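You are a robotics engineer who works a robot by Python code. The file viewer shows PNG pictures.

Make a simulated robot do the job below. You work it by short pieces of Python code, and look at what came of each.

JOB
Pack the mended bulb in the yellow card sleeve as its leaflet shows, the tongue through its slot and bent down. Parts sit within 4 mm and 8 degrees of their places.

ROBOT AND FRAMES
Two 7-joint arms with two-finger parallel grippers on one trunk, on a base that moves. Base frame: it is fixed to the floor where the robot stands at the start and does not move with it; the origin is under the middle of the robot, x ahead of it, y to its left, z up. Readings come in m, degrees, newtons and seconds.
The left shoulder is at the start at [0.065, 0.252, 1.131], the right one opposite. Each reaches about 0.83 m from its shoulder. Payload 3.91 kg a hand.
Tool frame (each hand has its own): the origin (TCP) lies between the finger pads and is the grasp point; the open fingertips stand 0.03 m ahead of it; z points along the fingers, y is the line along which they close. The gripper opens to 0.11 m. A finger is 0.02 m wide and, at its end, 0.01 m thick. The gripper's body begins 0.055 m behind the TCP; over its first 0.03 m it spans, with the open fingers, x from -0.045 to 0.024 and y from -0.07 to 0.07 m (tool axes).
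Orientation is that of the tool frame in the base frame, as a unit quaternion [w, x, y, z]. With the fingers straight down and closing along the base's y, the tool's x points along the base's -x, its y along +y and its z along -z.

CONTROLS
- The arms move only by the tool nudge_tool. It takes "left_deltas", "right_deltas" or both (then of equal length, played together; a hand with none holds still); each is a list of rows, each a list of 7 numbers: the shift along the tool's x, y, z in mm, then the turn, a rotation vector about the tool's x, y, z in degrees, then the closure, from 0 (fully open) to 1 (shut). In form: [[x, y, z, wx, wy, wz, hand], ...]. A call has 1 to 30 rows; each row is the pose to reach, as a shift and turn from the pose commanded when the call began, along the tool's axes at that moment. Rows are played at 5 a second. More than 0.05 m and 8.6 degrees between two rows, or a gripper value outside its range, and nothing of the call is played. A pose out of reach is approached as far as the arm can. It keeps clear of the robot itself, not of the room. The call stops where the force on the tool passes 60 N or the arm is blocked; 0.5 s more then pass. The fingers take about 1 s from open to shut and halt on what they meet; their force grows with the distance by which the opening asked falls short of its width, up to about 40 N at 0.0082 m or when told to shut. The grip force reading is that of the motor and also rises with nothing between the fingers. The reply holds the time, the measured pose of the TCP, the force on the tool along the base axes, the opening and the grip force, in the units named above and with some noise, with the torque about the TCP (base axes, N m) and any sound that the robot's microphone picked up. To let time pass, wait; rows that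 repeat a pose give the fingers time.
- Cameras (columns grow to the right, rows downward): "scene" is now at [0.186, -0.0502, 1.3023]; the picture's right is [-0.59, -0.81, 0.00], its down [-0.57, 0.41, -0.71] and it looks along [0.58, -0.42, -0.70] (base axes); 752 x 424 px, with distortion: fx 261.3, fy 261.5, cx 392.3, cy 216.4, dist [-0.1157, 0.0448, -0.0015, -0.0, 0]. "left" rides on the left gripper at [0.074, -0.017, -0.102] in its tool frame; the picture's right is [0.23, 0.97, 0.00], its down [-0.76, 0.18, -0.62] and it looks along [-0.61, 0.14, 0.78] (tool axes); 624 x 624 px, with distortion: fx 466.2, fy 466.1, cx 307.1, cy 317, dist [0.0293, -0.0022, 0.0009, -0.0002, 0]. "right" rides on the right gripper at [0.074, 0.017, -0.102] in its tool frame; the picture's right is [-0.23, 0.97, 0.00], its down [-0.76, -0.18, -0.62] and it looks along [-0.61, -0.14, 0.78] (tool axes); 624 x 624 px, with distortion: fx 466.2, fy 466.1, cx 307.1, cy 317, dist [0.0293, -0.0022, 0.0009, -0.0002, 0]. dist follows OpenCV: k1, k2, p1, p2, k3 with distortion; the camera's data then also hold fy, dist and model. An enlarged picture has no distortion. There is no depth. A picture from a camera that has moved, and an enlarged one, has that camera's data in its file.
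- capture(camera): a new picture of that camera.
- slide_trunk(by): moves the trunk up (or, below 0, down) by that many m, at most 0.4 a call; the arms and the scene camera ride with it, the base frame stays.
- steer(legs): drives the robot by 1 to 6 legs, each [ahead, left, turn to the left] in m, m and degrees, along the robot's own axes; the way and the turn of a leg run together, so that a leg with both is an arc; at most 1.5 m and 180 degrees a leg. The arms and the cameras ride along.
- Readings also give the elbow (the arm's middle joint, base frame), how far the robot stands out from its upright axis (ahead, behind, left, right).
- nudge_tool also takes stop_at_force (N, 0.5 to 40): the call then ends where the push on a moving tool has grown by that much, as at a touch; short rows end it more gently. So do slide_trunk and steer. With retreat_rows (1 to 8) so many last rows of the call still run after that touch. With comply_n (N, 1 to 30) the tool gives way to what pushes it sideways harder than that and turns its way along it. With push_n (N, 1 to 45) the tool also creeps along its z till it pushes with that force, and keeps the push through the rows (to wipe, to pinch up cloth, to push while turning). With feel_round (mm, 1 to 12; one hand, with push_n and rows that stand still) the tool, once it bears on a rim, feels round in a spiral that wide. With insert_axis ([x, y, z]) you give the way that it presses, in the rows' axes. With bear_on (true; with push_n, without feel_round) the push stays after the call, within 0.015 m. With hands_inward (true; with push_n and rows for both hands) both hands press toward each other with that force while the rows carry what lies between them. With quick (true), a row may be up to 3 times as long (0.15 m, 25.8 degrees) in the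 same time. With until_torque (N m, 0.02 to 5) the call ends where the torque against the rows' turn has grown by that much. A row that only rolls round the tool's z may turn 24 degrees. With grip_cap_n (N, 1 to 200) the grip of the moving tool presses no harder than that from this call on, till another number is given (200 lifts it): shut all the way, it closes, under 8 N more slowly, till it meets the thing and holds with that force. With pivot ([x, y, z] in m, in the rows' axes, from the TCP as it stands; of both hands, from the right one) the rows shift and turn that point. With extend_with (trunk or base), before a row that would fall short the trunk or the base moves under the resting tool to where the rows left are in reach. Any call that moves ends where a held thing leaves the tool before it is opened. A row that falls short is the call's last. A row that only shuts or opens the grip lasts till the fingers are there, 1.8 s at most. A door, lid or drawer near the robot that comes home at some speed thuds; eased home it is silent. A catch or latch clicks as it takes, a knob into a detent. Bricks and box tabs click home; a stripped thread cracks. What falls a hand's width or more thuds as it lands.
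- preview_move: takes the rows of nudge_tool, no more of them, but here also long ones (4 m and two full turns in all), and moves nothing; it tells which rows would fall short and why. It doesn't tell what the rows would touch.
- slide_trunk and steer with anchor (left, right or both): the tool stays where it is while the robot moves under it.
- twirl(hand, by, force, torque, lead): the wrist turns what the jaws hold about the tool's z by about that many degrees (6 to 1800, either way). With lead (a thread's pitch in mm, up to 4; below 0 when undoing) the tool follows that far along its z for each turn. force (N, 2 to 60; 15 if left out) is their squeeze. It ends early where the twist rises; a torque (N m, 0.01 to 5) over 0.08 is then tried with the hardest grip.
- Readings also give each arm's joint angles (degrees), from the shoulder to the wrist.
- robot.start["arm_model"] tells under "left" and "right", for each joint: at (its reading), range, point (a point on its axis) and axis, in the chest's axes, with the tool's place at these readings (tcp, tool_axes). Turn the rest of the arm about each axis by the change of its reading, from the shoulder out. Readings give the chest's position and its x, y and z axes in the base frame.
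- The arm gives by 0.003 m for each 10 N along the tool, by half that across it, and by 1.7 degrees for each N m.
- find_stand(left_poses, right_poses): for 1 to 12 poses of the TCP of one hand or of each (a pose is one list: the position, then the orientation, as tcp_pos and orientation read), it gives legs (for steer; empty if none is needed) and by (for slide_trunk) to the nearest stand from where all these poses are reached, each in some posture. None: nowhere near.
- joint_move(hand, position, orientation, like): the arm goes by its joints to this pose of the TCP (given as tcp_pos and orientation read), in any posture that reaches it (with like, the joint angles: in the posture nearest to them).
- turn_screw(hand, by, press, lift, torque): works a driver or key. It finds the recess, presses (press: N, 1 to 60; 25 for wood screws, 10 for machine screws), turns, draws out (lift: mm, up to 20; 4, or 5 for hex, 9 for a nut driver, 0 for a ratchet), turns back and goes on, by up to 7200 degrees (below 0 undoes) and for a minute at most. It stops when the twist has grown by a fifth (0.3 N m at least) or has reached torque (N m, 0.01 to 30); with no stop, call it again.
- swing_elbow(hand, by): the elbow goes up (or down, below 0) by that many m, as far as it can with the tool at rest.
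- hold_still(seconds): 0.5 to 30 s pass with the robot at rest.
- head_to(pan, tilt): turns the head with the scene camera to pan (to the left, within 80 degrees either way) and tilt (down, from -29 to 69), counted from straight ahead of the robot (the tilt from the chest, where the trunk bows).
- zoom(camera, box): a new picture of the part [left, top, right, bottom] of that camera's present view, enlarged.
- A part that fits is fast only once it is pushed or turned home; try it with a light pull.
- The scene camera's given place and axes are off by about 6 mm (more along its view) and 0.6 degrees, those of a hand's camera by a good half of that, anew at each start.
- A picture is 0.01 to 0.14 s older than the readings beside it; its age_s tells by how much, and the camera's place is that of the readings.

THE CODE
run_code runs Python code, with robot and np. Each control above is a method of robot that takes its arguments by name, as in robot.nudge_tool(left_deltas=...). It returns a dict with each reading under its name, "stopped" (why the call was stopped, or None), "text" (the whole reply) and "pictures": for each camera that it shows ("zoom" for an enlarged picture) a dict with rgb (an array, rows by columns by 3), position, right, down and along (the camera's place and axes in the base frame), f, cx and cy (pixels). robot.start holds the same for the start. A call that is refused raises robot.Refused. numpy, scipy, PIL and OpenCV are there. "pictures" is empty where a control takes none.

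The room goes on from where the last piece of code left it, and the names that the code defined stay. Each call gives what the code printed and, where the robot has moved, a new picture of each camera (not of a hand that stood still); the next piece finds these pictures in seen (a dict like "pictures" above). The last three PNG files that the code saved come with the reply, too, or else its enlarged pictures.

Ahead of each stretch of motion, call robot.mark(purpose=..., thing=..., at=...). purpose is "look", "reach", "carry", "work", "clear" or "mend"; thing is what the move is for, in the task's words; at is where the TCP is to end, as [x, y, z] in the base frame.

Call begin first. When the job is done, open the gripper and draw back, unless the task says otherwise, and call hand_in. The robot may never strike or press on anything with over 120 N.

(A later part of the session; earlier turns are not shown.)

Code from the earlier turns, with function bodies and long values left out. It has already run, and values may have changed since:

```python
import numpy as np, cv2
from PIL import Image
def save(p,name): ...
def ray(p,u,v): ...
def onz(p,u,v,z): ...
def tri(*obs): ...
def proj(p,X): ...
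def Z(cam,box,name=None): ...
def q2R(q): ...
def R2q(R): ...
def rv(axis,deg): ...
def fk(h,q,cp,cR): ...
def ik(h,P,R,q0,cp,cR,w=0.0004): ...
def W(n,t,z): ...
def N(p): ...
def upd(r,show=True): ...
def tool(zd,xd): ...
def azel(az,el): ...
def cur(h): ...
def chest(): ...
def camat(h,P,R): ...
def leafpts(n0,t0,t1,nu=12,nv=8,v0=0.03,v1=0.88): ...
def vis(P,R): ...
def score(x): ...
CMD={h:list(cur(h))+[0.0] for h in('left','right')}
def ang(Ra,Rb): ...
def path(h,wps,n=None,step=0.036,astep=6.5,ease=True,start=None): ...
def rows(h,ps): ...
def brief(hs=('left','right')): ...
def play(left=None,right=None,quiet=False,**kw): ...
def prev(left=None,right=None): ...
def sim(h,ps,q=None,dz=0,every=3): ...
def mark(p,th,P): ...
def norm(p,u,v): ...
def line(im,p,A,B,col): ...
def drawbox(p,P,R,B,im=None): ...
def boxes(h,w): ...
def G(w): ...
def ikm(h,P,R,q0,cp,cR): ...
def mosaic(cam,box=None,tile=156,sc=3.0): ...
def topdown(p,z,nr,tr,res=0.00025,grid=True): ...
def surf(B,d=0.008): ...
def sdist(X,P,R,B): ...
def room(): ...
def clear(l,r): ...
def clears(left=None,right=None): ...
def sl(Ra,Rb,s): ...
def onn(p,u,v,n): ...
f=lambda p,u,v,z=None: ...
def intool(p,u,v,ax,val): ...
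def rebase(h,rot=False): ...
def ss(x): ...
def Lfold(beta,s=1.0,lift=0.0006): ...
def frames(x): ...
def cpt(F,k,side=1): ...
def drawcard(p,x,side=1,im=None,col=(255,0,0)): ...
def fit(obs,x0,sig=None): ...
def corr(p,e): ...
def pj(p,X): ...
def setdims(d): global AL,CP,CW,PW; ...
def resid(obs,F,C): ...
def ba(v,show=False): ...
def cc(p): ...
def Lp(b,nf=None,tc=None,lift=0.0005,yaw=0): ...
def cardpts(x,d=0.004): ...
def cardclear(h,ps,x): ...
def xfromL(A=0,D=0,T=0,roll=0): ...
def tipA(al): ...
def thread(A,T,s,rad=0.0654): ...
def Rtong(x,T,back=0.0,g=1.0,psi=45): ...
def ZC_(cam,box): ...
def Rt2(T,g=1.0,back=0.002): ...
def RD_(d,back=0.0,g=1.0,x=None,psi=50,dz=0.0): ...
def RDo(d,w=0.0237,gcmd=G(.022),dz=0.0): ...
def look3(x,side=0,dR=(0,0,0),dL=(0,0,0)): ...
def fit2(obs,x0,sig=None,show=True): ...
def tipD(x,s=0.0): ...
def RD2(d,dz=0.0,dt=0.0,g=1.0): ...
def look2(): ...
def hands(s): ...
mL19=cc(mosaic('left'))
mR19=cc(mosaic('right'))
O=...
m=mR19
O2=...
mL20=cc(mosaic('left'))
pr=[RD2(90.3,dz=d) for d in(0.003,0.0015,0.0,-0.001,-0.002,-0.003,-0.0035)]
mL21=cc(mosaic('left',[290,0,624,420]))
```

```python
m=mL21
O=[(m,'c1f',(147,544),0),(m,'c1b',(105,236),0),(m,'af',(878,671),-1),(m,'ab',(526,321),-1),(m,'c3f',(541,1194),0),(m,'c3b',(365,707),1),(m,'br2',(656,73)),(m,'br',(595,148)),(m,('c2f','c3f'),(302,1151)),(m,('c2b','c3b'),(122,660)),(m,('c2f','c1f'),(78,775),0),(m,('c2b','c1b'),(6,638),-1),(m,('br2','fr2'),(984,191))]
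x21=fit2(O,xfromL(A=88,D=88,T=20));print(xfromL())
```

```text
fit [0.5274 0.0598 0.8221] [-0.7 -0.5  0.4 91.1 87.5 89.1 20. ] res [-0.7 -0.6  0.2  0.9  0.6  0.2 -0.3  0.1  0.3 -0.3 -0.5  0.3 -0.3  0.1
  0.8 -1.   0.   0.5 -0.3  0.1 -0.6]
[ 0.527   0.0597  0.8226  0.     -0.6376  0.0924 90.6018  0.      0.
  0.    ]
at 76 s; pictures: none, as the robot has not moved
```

```python
RT=RD_(70)[1]
HT=np.array([0.0575-0.0012-0.0675,0.823+0.0652+0.001])  # tongue crease (t,z) as the right hand sees it
def RTg(T,rho=0.017,off=0.0,w=0.0,b=0.057):
    a=np.radians(T);u=np.array([-np.cos(a),-np.sin(a)]);m=np.array([-np.sin(a),np.cos(a)])
    q=HT+rho*u+(0.0008+off)*m
    return (W(0.526+b,*q)-RT@[0.01,w/2+0.01,0.03],RT,G(w))
w=0.022;g=G(w)
P=RD2(90)[0];R9=RD_(90)[1]
pr0=[RD2(90,dz=-0.001,g=G(.012)),RD2(90,dz=0.001,g=g)]
pr=pr0+path('right',[(P+W(0.012,0,0.032),R9,g),(P+W(0.03,-0.024,0.042),sl(R9,RT,.35),g),(P+W(0.044,-0.056,0.025),sl(R9,RT,.8),g),RTg(12,rho=0.018,off=0.004,w=w)],start=pr0[-1],step=0.017)
xs=np.array([0.526,0.0575,0.823,0,0,0,91,88,89,20])
print([cardclear('right',p_,xs)['D'] for p_ in pr],[cardclear('right',p_,xs)['T'] for p_ in pr])
pb=[RTg(T,w=w) for T in(24,36,48,60,70,79,85,88)]
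print([cardclear('right',p_,xs)['D'] for p_ in pb])
prev(right=pr+pb);clears(right=pr+pb)
```

```text
[5, 10, 8, 7, 13, 15, 17, 22, 27, 28, 24, 21] [22, 24, 29, 36, 44, 48, 51, 50, 43, 30, 15, 7]
[18, 17, 15, 12, 9, 7, 5, 4]
every row is in reach
hand-hand [26, 27, 29, 28, 34, 48, 65, 80, 87, 74, 60, 52, 44, 40, 37, 34, 32, 30, 29, 29]
L-room [25, 25, 25, 25, 25, 25, 25, 25, 25, 25, 25, 25, 25, 25, 25, 25, 25, 25, 25, 25]
R-room [76, 78, 85, 98, 109, 114, 112, 105, 91, 77, 62, 54, 47, 43, 41, 39, 37, 36, 36, 36]
at 76 s; pictures: scene
```

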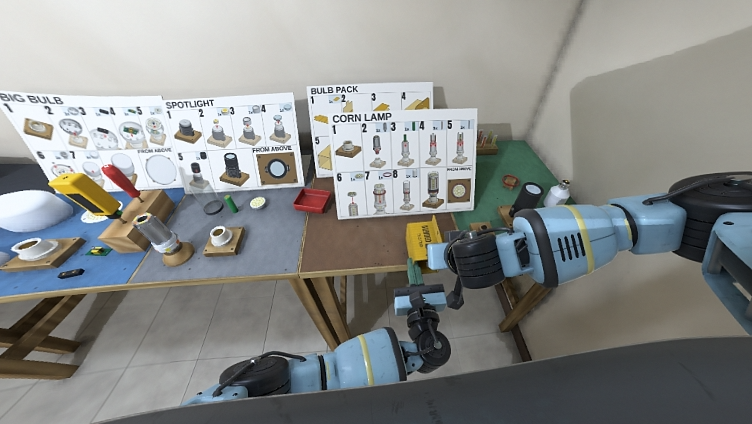

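```python
mark('reach','tongue of the yellow card sleeve',pr[-1][0])
r=play(right=pr);brief(['left'])
mR22=cc(mosaic('right'));Image.fromarray(drawbox(mR22,*cur('right'),boxes('right',.022)[:1],drawcard(mR22,xs,0))).save('a.png')
mL22=cc(mosaic('left',[290,0,624,420]));save(mL22,'b.png')
```

```text
t 78.4 stopped: None ["right joints allow a turn about the tool's z of: [170.0, -310.0]"] trunk [-0.485, 0.03]
right P [ 0.5725 -0.0574  0.9128] err [1.1 2.2 2.2] 0.1 z [ 0.643  0.264 -0.719] x [-0.765  0.219 -0.605] F [ 0.3 -0.5 -1.1] M [ 0.02  0.01 -0.02] w 0.022 0.1 q [90.6, 55.2, -107.1, 114.4, 25.2, -42.2, 99.4] elb [ 0.306 -0.352  1.173]
left P [0.5221 0.059  0.856 ] err [ 0.3  1.  -0.8] 0.4 z [1.    0.    0.007] x [-0.007 -0.003  1.   ] F [-0.5  0.7 -0.3] M [0.03 0.01 0.02] w 0.0009 39.9 q [46.7, -6.3, -90.2, 67.1, -59.2, -80.8, -75.7] elb [0.265 0.347 0.952]
at 78 s; pictures: scene, right, left, a.png, b.png
```

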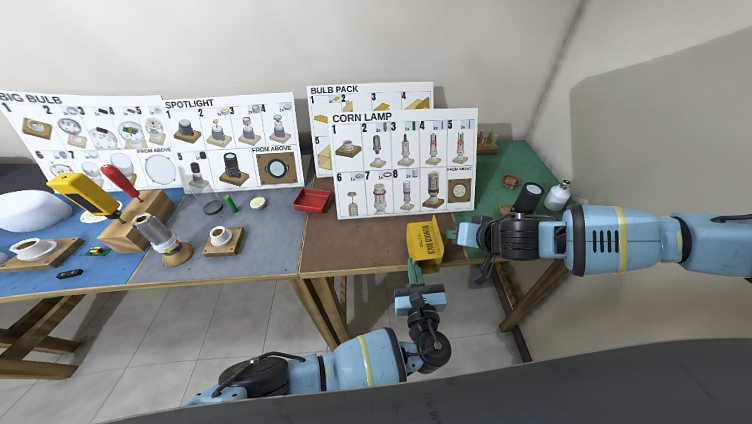

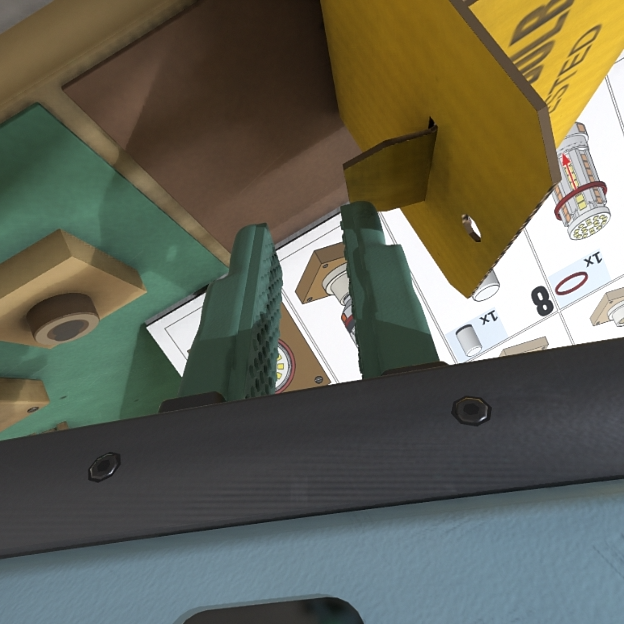

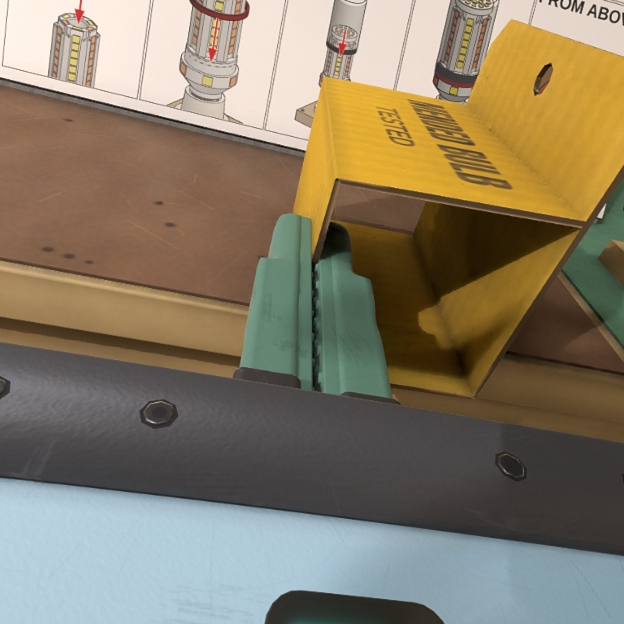

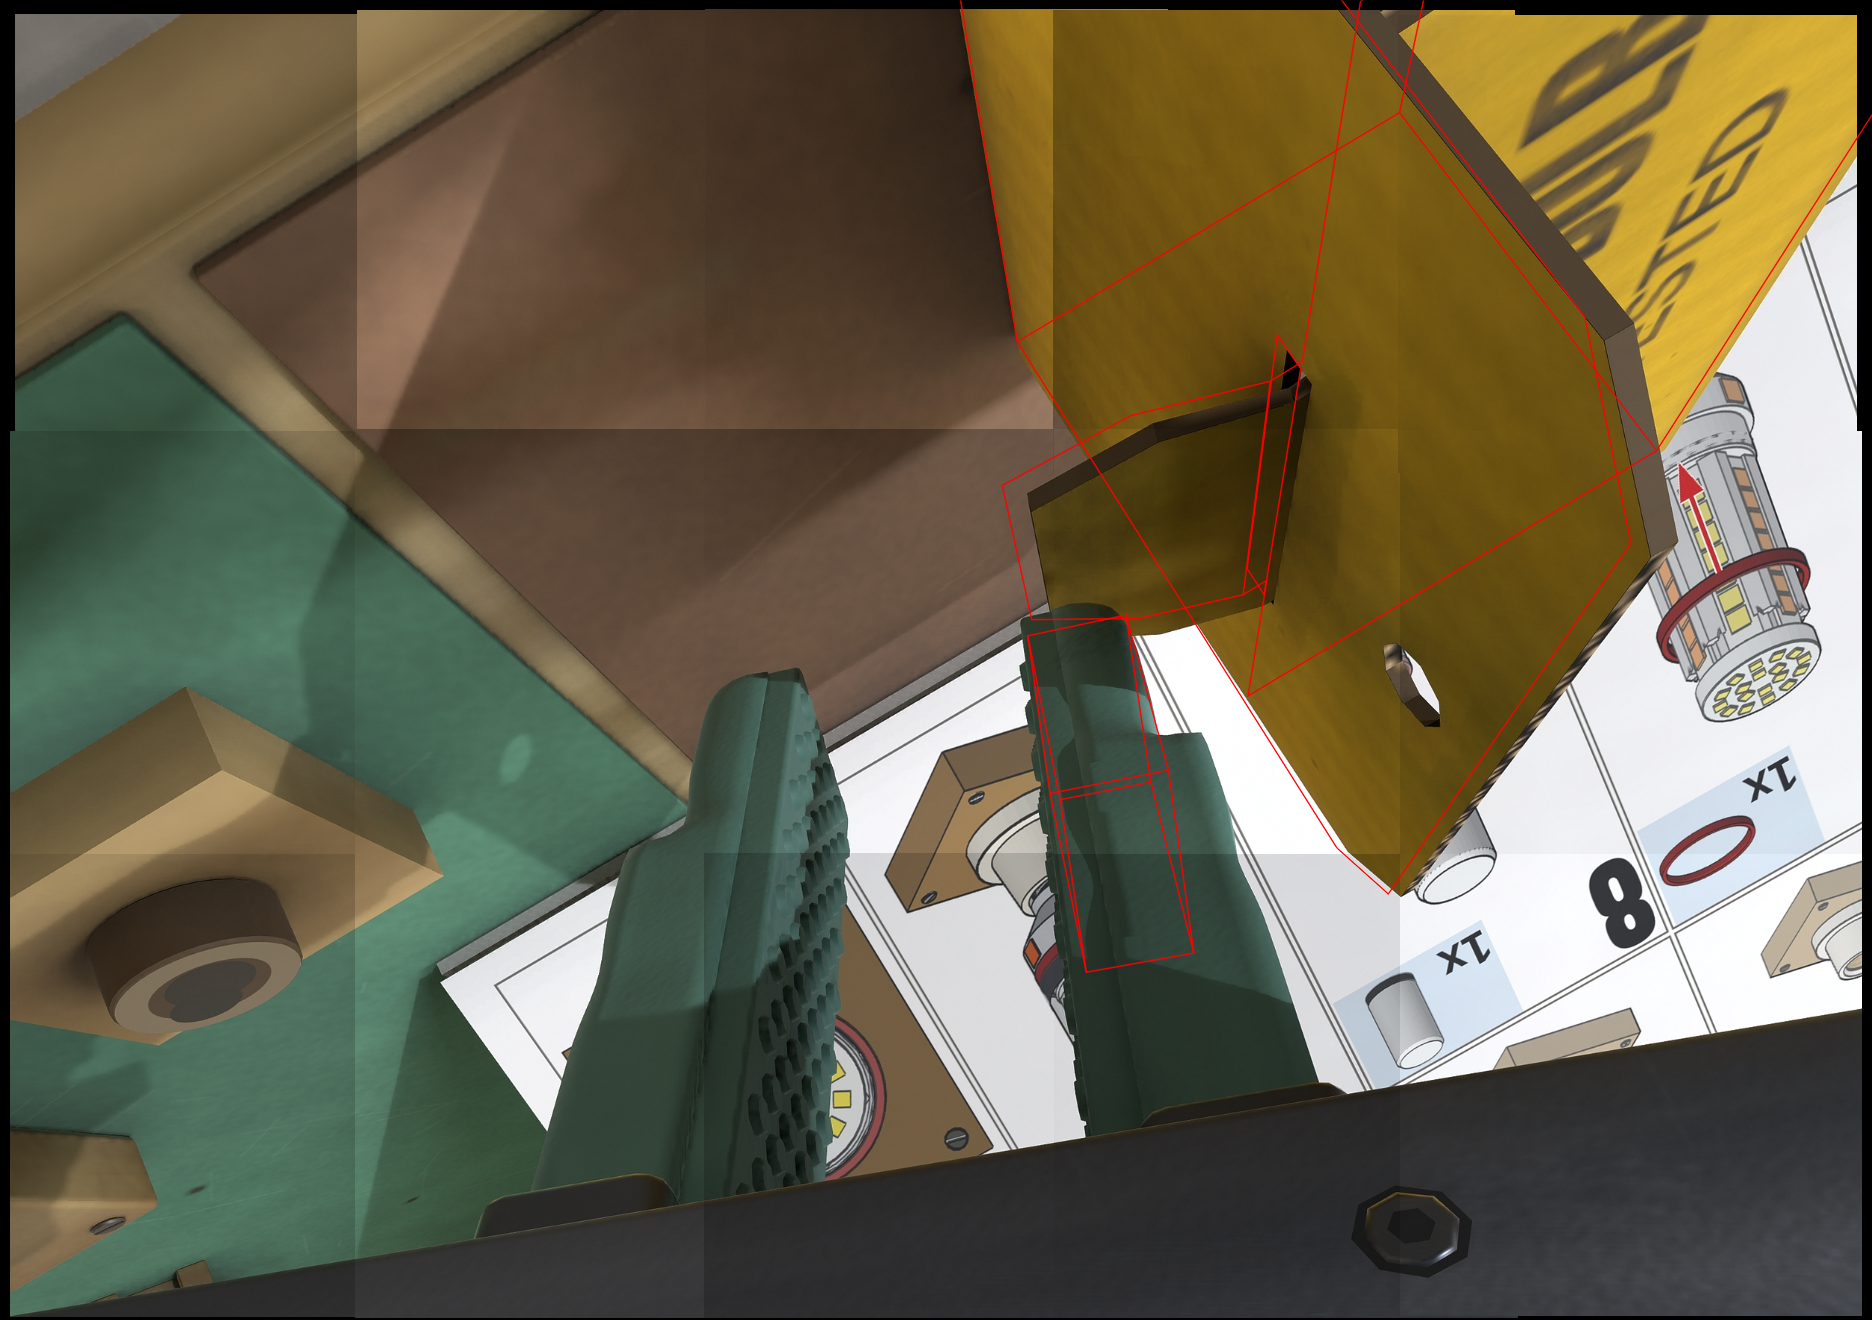

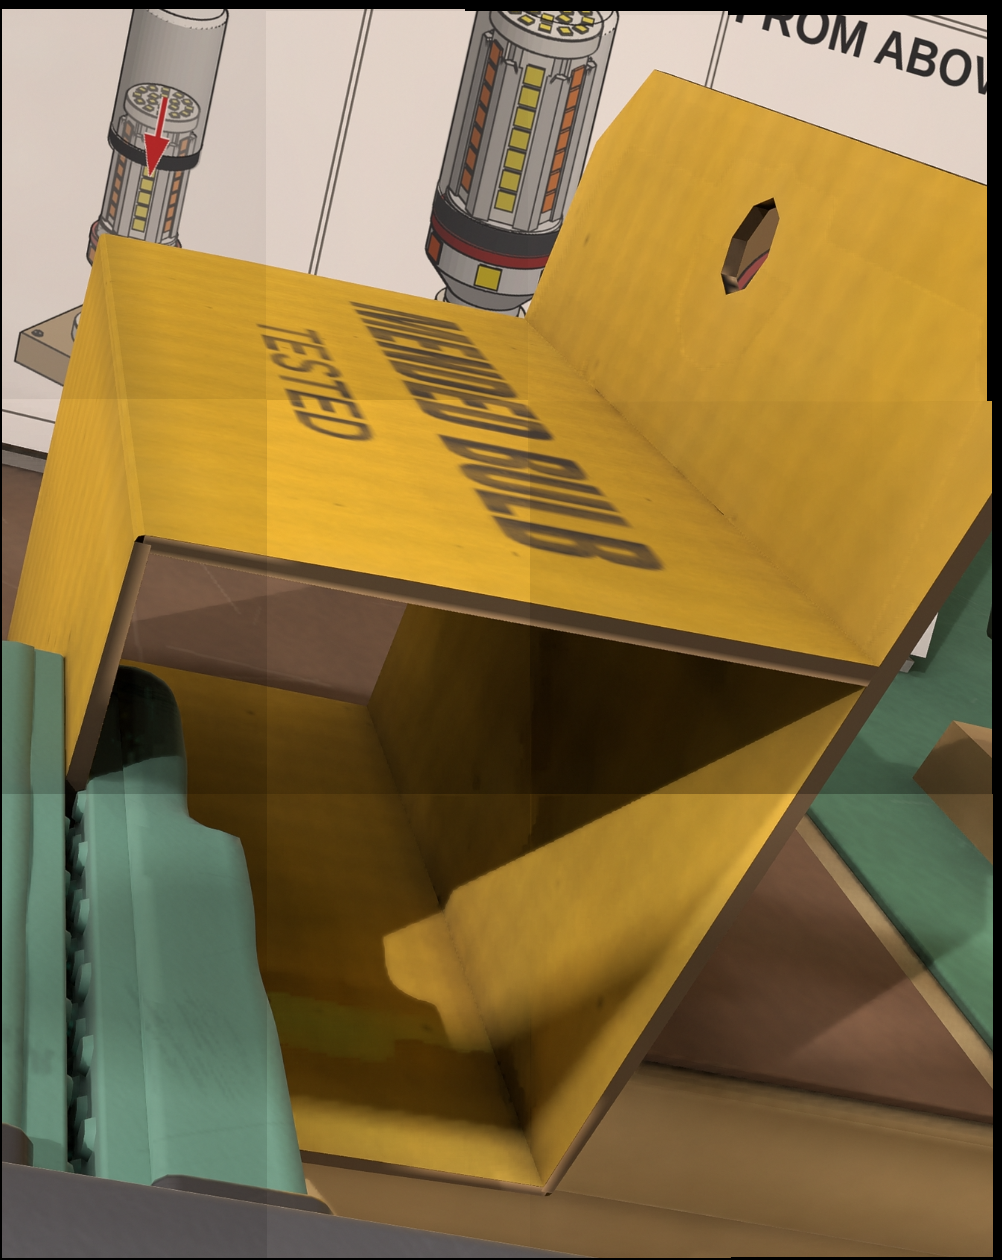

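```python
m=mR22
x22=fit([(m,'fr',(1604,340),-1),(m,'fr',(1633,320),1),(m,'fr2',(1651,557),-1),(m,'fr2',(1678,541),1),(m,'br2',(1399,895),-1),(m,'c3b',(1017,343),0),(m,'s1',(1311,384),-1),(m,'s3',(1274,603),-1),(m,'tf',(1032,511),-1),(m,'tf2',(1159,441),-1),(m,'af',(1399,33),-1),(m,'c1b',(1663,450),0)],xs,[.003,.003,.002,1,1,1,1,1,1,5])
HT=N(0.5*(cpt(frames(x22),'tcf',0)+cpt(frames(x22),'tcb',0)))[1:];print(HT)
CMD['right'][0]=CMD['right'][0]+W(0.0005,0.001,0.0008)
pb=[RTg(T,w=w) for T in(24,36,48,60,70,78,84,89,93,97,100,103)]
mark('work','tongue of the yellow card sleeve',RTg(95,w=w)[0])
r=play(right=pb,stop_at_force=3.0);brief(['left'])
mR23=cc(mosaic('right',[208,0,520,312],tile=104,sc=4));x=x22.copy();x[9]=90;Image.fromarray(drawcard(mR23,x,0)).save('a.png');save(mR23,'b.png')
```

```text
fit [0.5269 0.0574 0.8235] [-0.5  0.3  0.1 90.2 88.4 89.7 18.6] res [ 2 -2 -1  3  2 -1 -2  2  0 -1  3  4  1 -2 -2 -2 -2  1 -1 -1  2  0  0 -2]
[-0.0096  0.8907]
t 81.2 stopped: None ["right joints allow a turn about the tool's z of: [170.0, -310.0]"] trunk [-0.485, 0.03]
right P [ 0.5718 -0.0375  0.8941] err [ 0.5 -1.2 -0.3] 0.2 z [ 0.644  0.26  -0.72 ] x [-0.765  0.218 -0.606] F [ 0.4 -3.5  1. ] M [-0.03 -0.03 -0.05] w 0.0214 0.0 q [87.0, 51.6, -105.6, 112.6, 21.9, -44.1, 101.9] elb [ 0.317 -0.335  1.155]
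left P [0.5223 0.0598 0.856 ] err [ 0.5  1.8 -0.8] 0.6 z [1.    0.007 0.007] x [-0.007 -0.001  1.   ] F [0.4 2.3 1.8] M [-0.   -0.05  0.12] w 0.0009 39.8 q [46.7, -6.3, -90.2, 67.0, -59.2, -81.0, -75.7] elb [0.265 0.347 0.952]
at 81 s; pictures: scene, right, left, a.png, b.png
```

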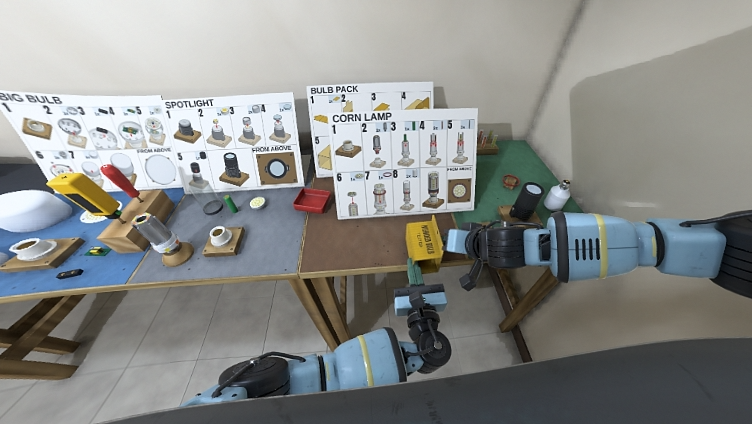

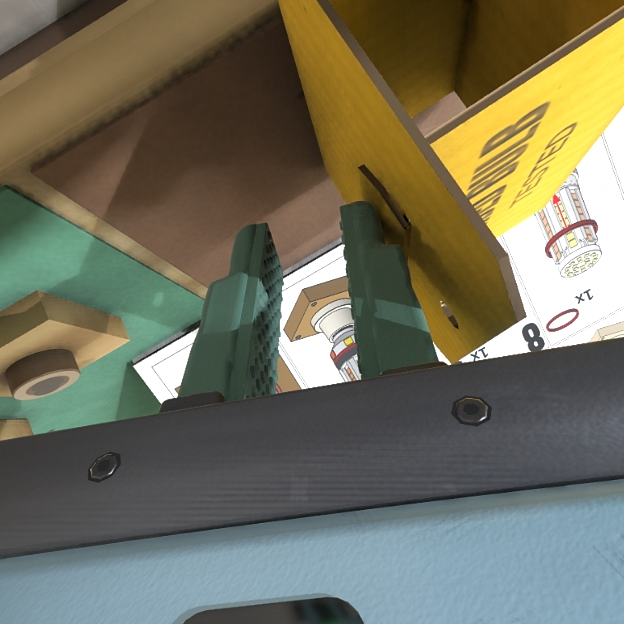

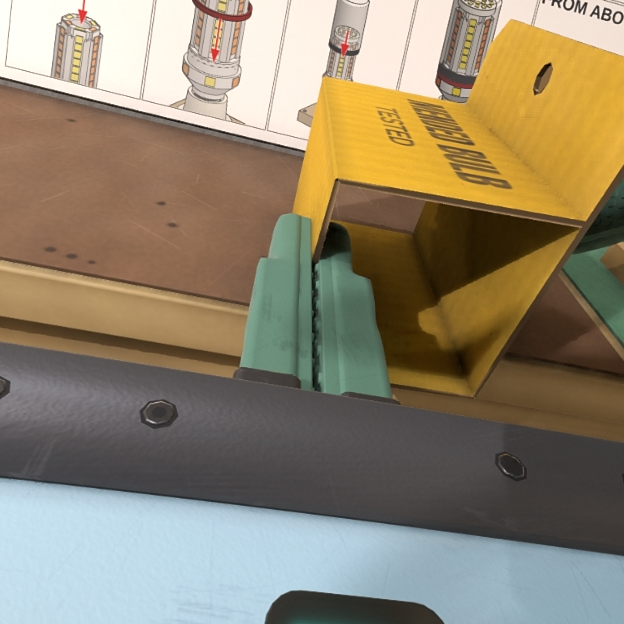

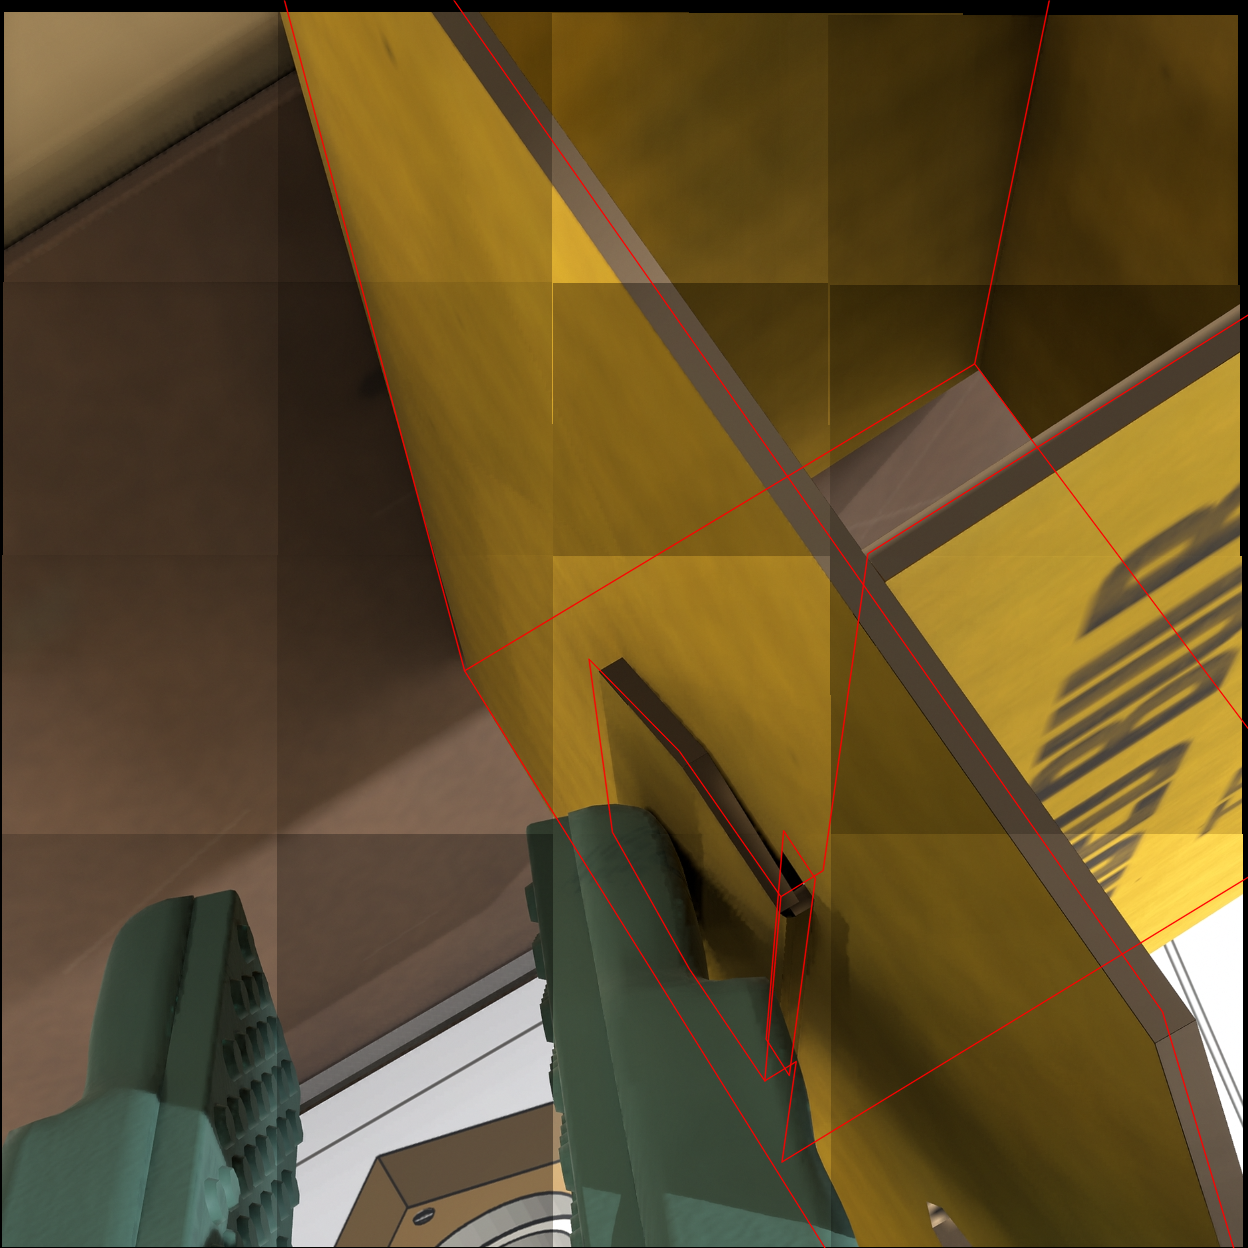

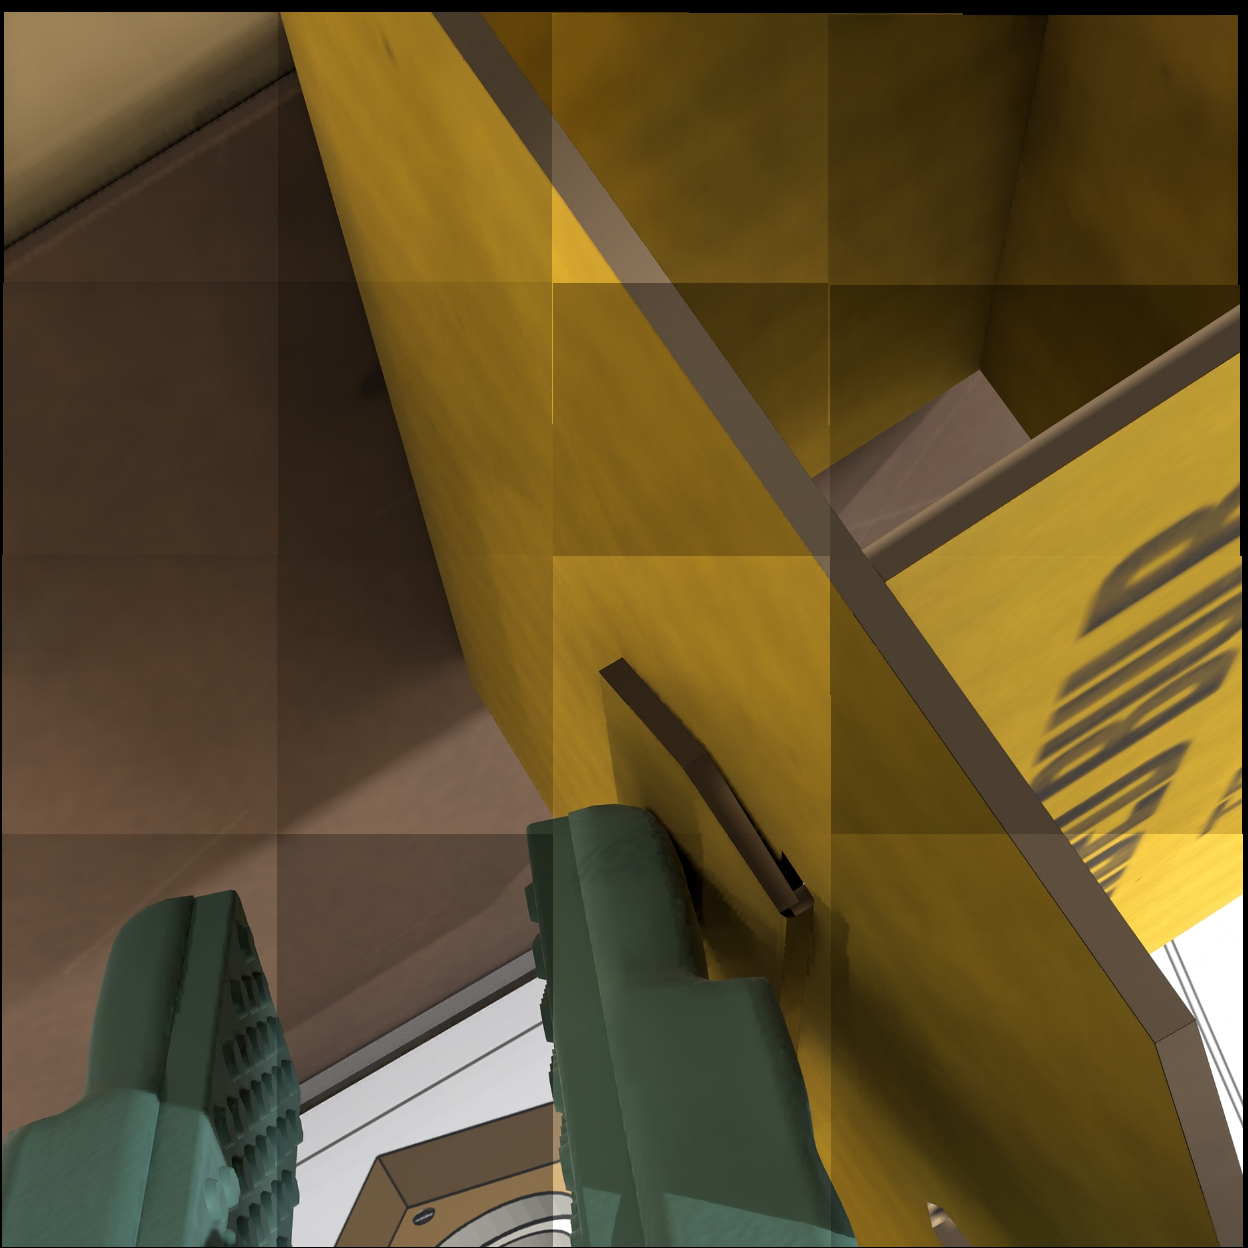

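```python
pb=[RTg(92,w=w),RTg(75,rho=0.019,w=w),RTg(52,rho=0.022,w=w),RTg(36,rho=0.024,w=w),RTg(30,rho=0.025,w=w)]
mark('clear','tongue of the yellow card sleeve',pb[-1][0])
r=play(right=pb);brief(['left'])
mR24=cc(mosaic('right',[260,0,572,312],tile=104,sc=4));x=x22.copy();x[9]=47;Image.fromarray(drawcard(mR24,x,0)).save('a.png')
```

```text
t 82.5 stopped: None ["right joints allow a turn about the tool's z of: [170.0, -310.0]"] trunk [-0.485, 0.03]
right P [ 0.5702 -0.0622  0.8975] err [-1.2 -0.8 -1.8] 0.2 z [ 0.644  0.26  -0.719] x [-0.765  0.218 -0.606] F [ 0.1  0.3 -0.2] M [ 0.01 -0.01 -0.01] w 0.0215 0.0 q [87.7, 55.5, -105.8, 113.3, 23.4, -41.2, 99.3] elb [ 0.302 -0.352  1.161]
left P [0.522  0.0588 0.856 ] err [ 0.2  0.8 -0.8] 0.4 z [1.    0.002 0.007] x [-0.007 -0.001  1.   ] F [0.3 0.2 1.7] M [ 0.01 -0.04 -0.01] w 0.0009 40.2 q [46.7, -6.3, -90.2, 67.1, -59.2, -80.8, -75.7] elb [0.265 0.347 0.952]
at 83 s; pictures: scene, right, left, a.png
```

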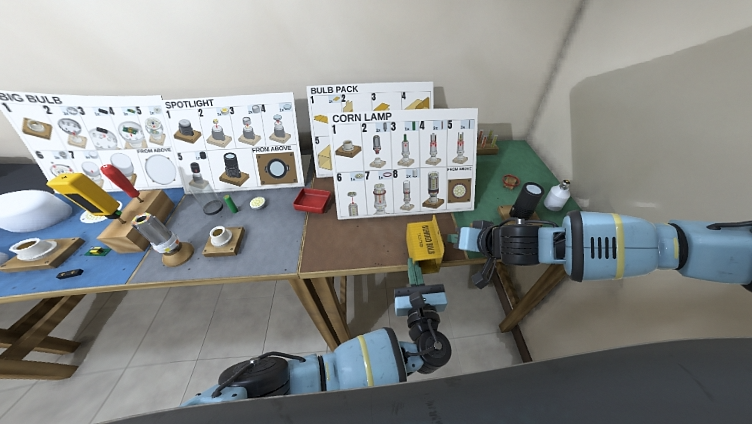

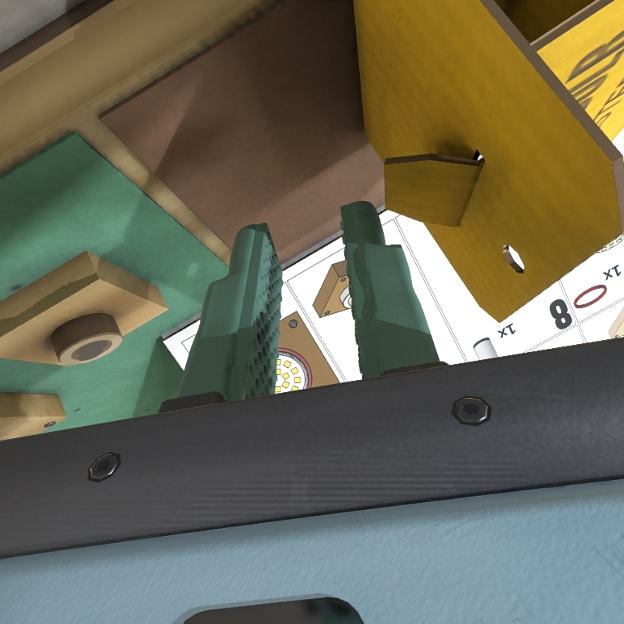

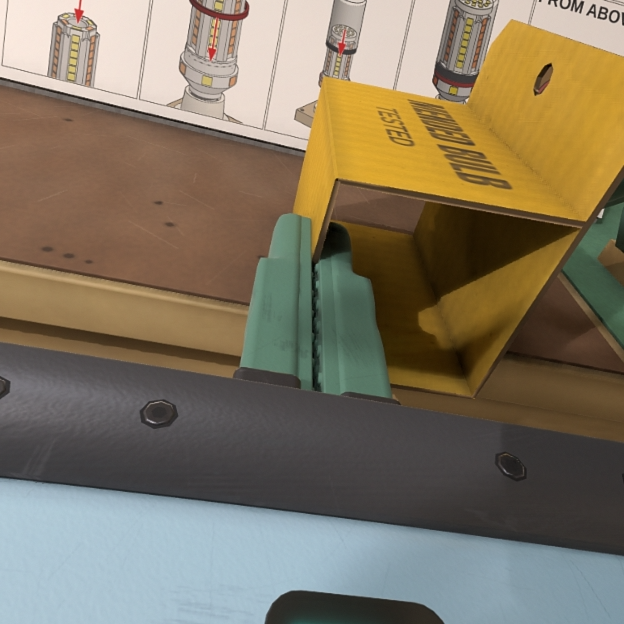

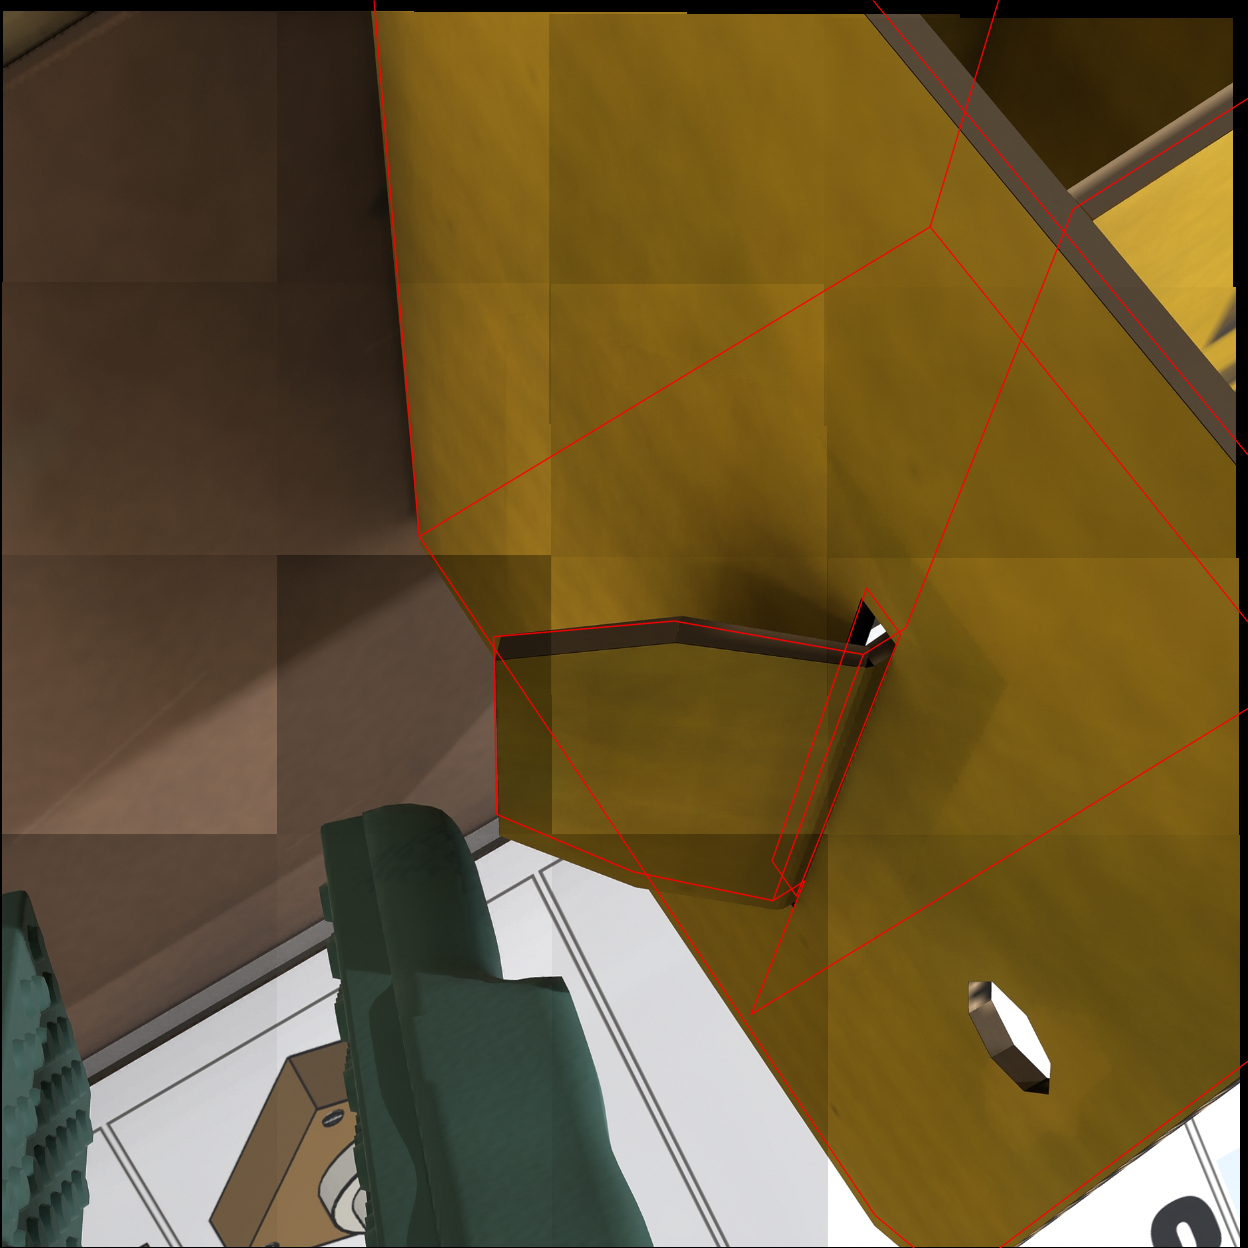

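```python
m=mR24
x24=fit([(m,'c3b',(419,539),0),(m,'s1',(896,644),-1),(m,'s2',(861,598),-1),(m,'s3',(793,907),-1),(m,'tf',(494,660),-1),(m,'tf',(501,636),1),(m,'tb',(499,835),-1),(m,'tf2',(674,642),-1),(m,'tf2',(682,616),1),(m,'tcf',(864,667),-1),(m,'af',(1093,221),-1),(m,('c3f','fr'),(865,14),-1),(m,('c3f','fr'),(1236,464),-1),(m,('c3f','c3b'),(371,12),0)],x22+np.r_[np.zeros(9),27],[.003,.003,.002,1,1,1,1,1,1,8])
pb=[RTg(T,rho=ro,w=w,b=0.05) for T,ro in((40,.021),(58,.017),(76,.015),(92,.014))]+[RTg(92,rho=.014,off=-o,w=w,b=0.05) for o in(0.003,0.005,0.0065,0.0075)]
mark('work','tongue of the yellow card sleeve',pb[-1][0])
r=play(right=pb);brief(['left'])
```

```text
fit [0.5263 0.0568 0.8237] [-0.9  0.2  0.2 90.1 88.6 89.7 45.7] res [ 1  1 -1  1 -1  1  0 -2 -1 -1 -3  2 -2 -2  2 -2 -1  1  3  1  0  0 -2  2
  1]
t 84.4 stopped: None ["right joints allow a turn about the tool's z of: [160.0, -310.0]"] trunk [-0.485, 0.03]
right P [ 0.5652 -0.0352  0.8948] err [ 0.8 -3.  -2.6] 0.5 z [ 0.645  0.254 -0.721] x [-0.764  0.218 -0.607] F [ 0.9 -5.4 -0.5] M [-0.13  0.01 -0.11] w 0.0209 0.1 q [86.8, 51.6, -105.6, 114.1, 21.1, -45.9, 102.9] elb [ 0.317 -0.338  1.152]
left P [0.5219 0.061  0.8567] err [ 0.1  3.  -0.1] 0.9 z [1.    0.012 0.009] x [-0.009  0.003  1.   ] F [0.1 4.7 0.5] M [-0.13 -0.07  0.21] w 0.0009 40.0 q [46.5, -6.3, -90.1, 66.8, -59.2, -81.2, -75.4] elb [0.266 0.342 0.953]
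at 84 s; pictures: scene, right, left
```

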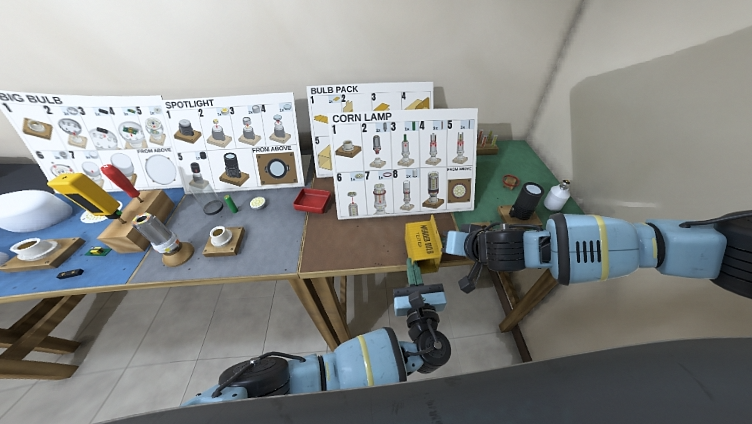

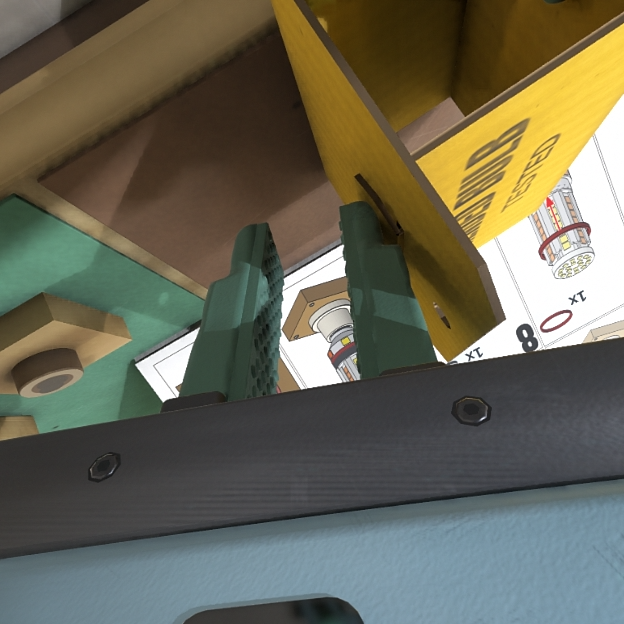

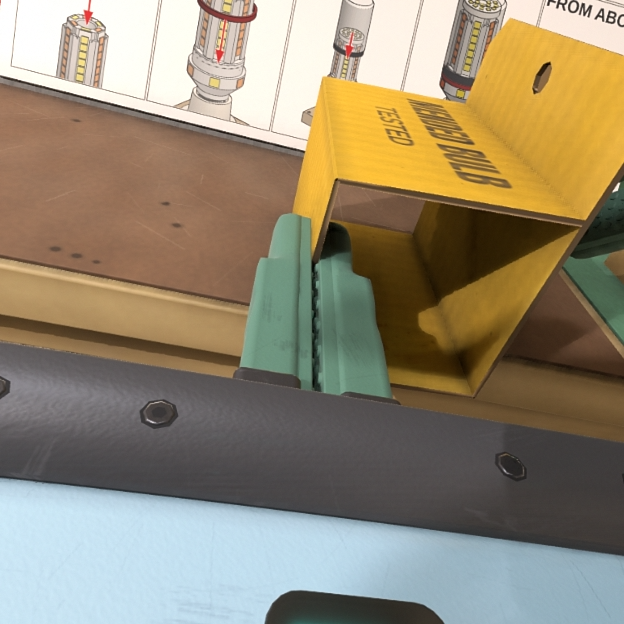

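```python
pb=[RTg(92,rho=.013,off=-o,w=w,b=0.05) for o in(0.0095,0.0115,0.013)]
r=play(right=pb);brief(['left'])
r=upd(robot.hold_still(seconds=6),False);print([l for l in r['text'].split('\n') if 'mean' in l or 'heard' in l])
p=ZC_('right',[320,140,440,260]);save(p,'b.png')
pb=[RTg(92,rho=.014,off=-0.007,w=w,b=0.05),RTg(92,rho=.015,w=w,b=0.05),RTg(75,rho=0.018,w=w,b=0.052),RTg(52,rho=0.022,w=w,b=0.055),RTg(36,rho=0.024,w=w),RTg(30,rho=0.025,w=w)]
mark('clear','tongue of the yellow card sleeve',pb[-1][0])
r=play(right=pb);brief(['left'])
mR25=cc(mosaic('right',[260,0,572,312],tile=104,sc=4));Image.fromarray(drawcard(mR25,x24,0)).save('a.png')
```

```text
t 85.3 stopped: None ["right joints allow a turn about the tool's z of: [160.0, -310.0]"] trunk [-0.485, 0.03]
right P [ 0.565  -0.0312  0.8957] err [ 0.6 -4.5 -2.9] 1.0 z [ 0.647  0.245 -0.722] x [-0.763  0.22  -0.609] F [ 2.  -8.3 -1.6] M [-0.23  0.   -0.18] w 0.0206 0.1 q [86.8, 50.9, -105.4, 114.1, 21.3, -47.0, 103.0] elb [ 0.319 -0.334  1.154]
left P [0.5222 0.062  0.8558] err [ 0.4  4.  -1. ] 1.3 z [1.    0.02  0.009] x [-0.01   0.005  1.   ] F [-1.5  9.5  1.8] M [-0.3  -0.15  0.4 ] w 0.0009 40.2 q [46.4, -6.3, -90.0, 66.7, -59.3, -81.5, -75.1] elb [0.265 0.342 0.958]
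['left_mean force: [1.65, 9.34, 2.28]', 'right_mean force: [-1.51, -9.33, -1.41]']
t 92.8 stopped: None ["right joints allow a turn about the tool's z of: [170.0, -310.0]"] trunk [-0.485, 0.03]
right P [ 0.5708 -0.0615  0.8977] err [-0.6 -0.1 -1.6] 0.2 z [ 0.642  0.26  -0.721] x [-0.767  0.217 -0.604] F [-0.5 -0.4 -0.2] M [ 0.02 -0.    0.02] w 0.0218 0.0 q [88.7, 55.2, -107.3, 113.0, 23.1, -40.8, 100.2] elb [ 0.303 -0.351  1.166]
left P [0.5205 0.0586 0.8568] err [-1.3  0.6  0. ] 0.4 z [1.    0.    0.007] x [-0.007 -0.003  1.   ] F [ 0.  -0.1  0.8] M [ 0.02 -0.06  0.01] w 0.0003 40.0 q [46.5, -6.4, -90.3, 66.7, -59.2, -80.7, -75.4] elb [0.269 0.34  0.959]
at 93 s; pictures: scene, right, left, b.png, a.png
```

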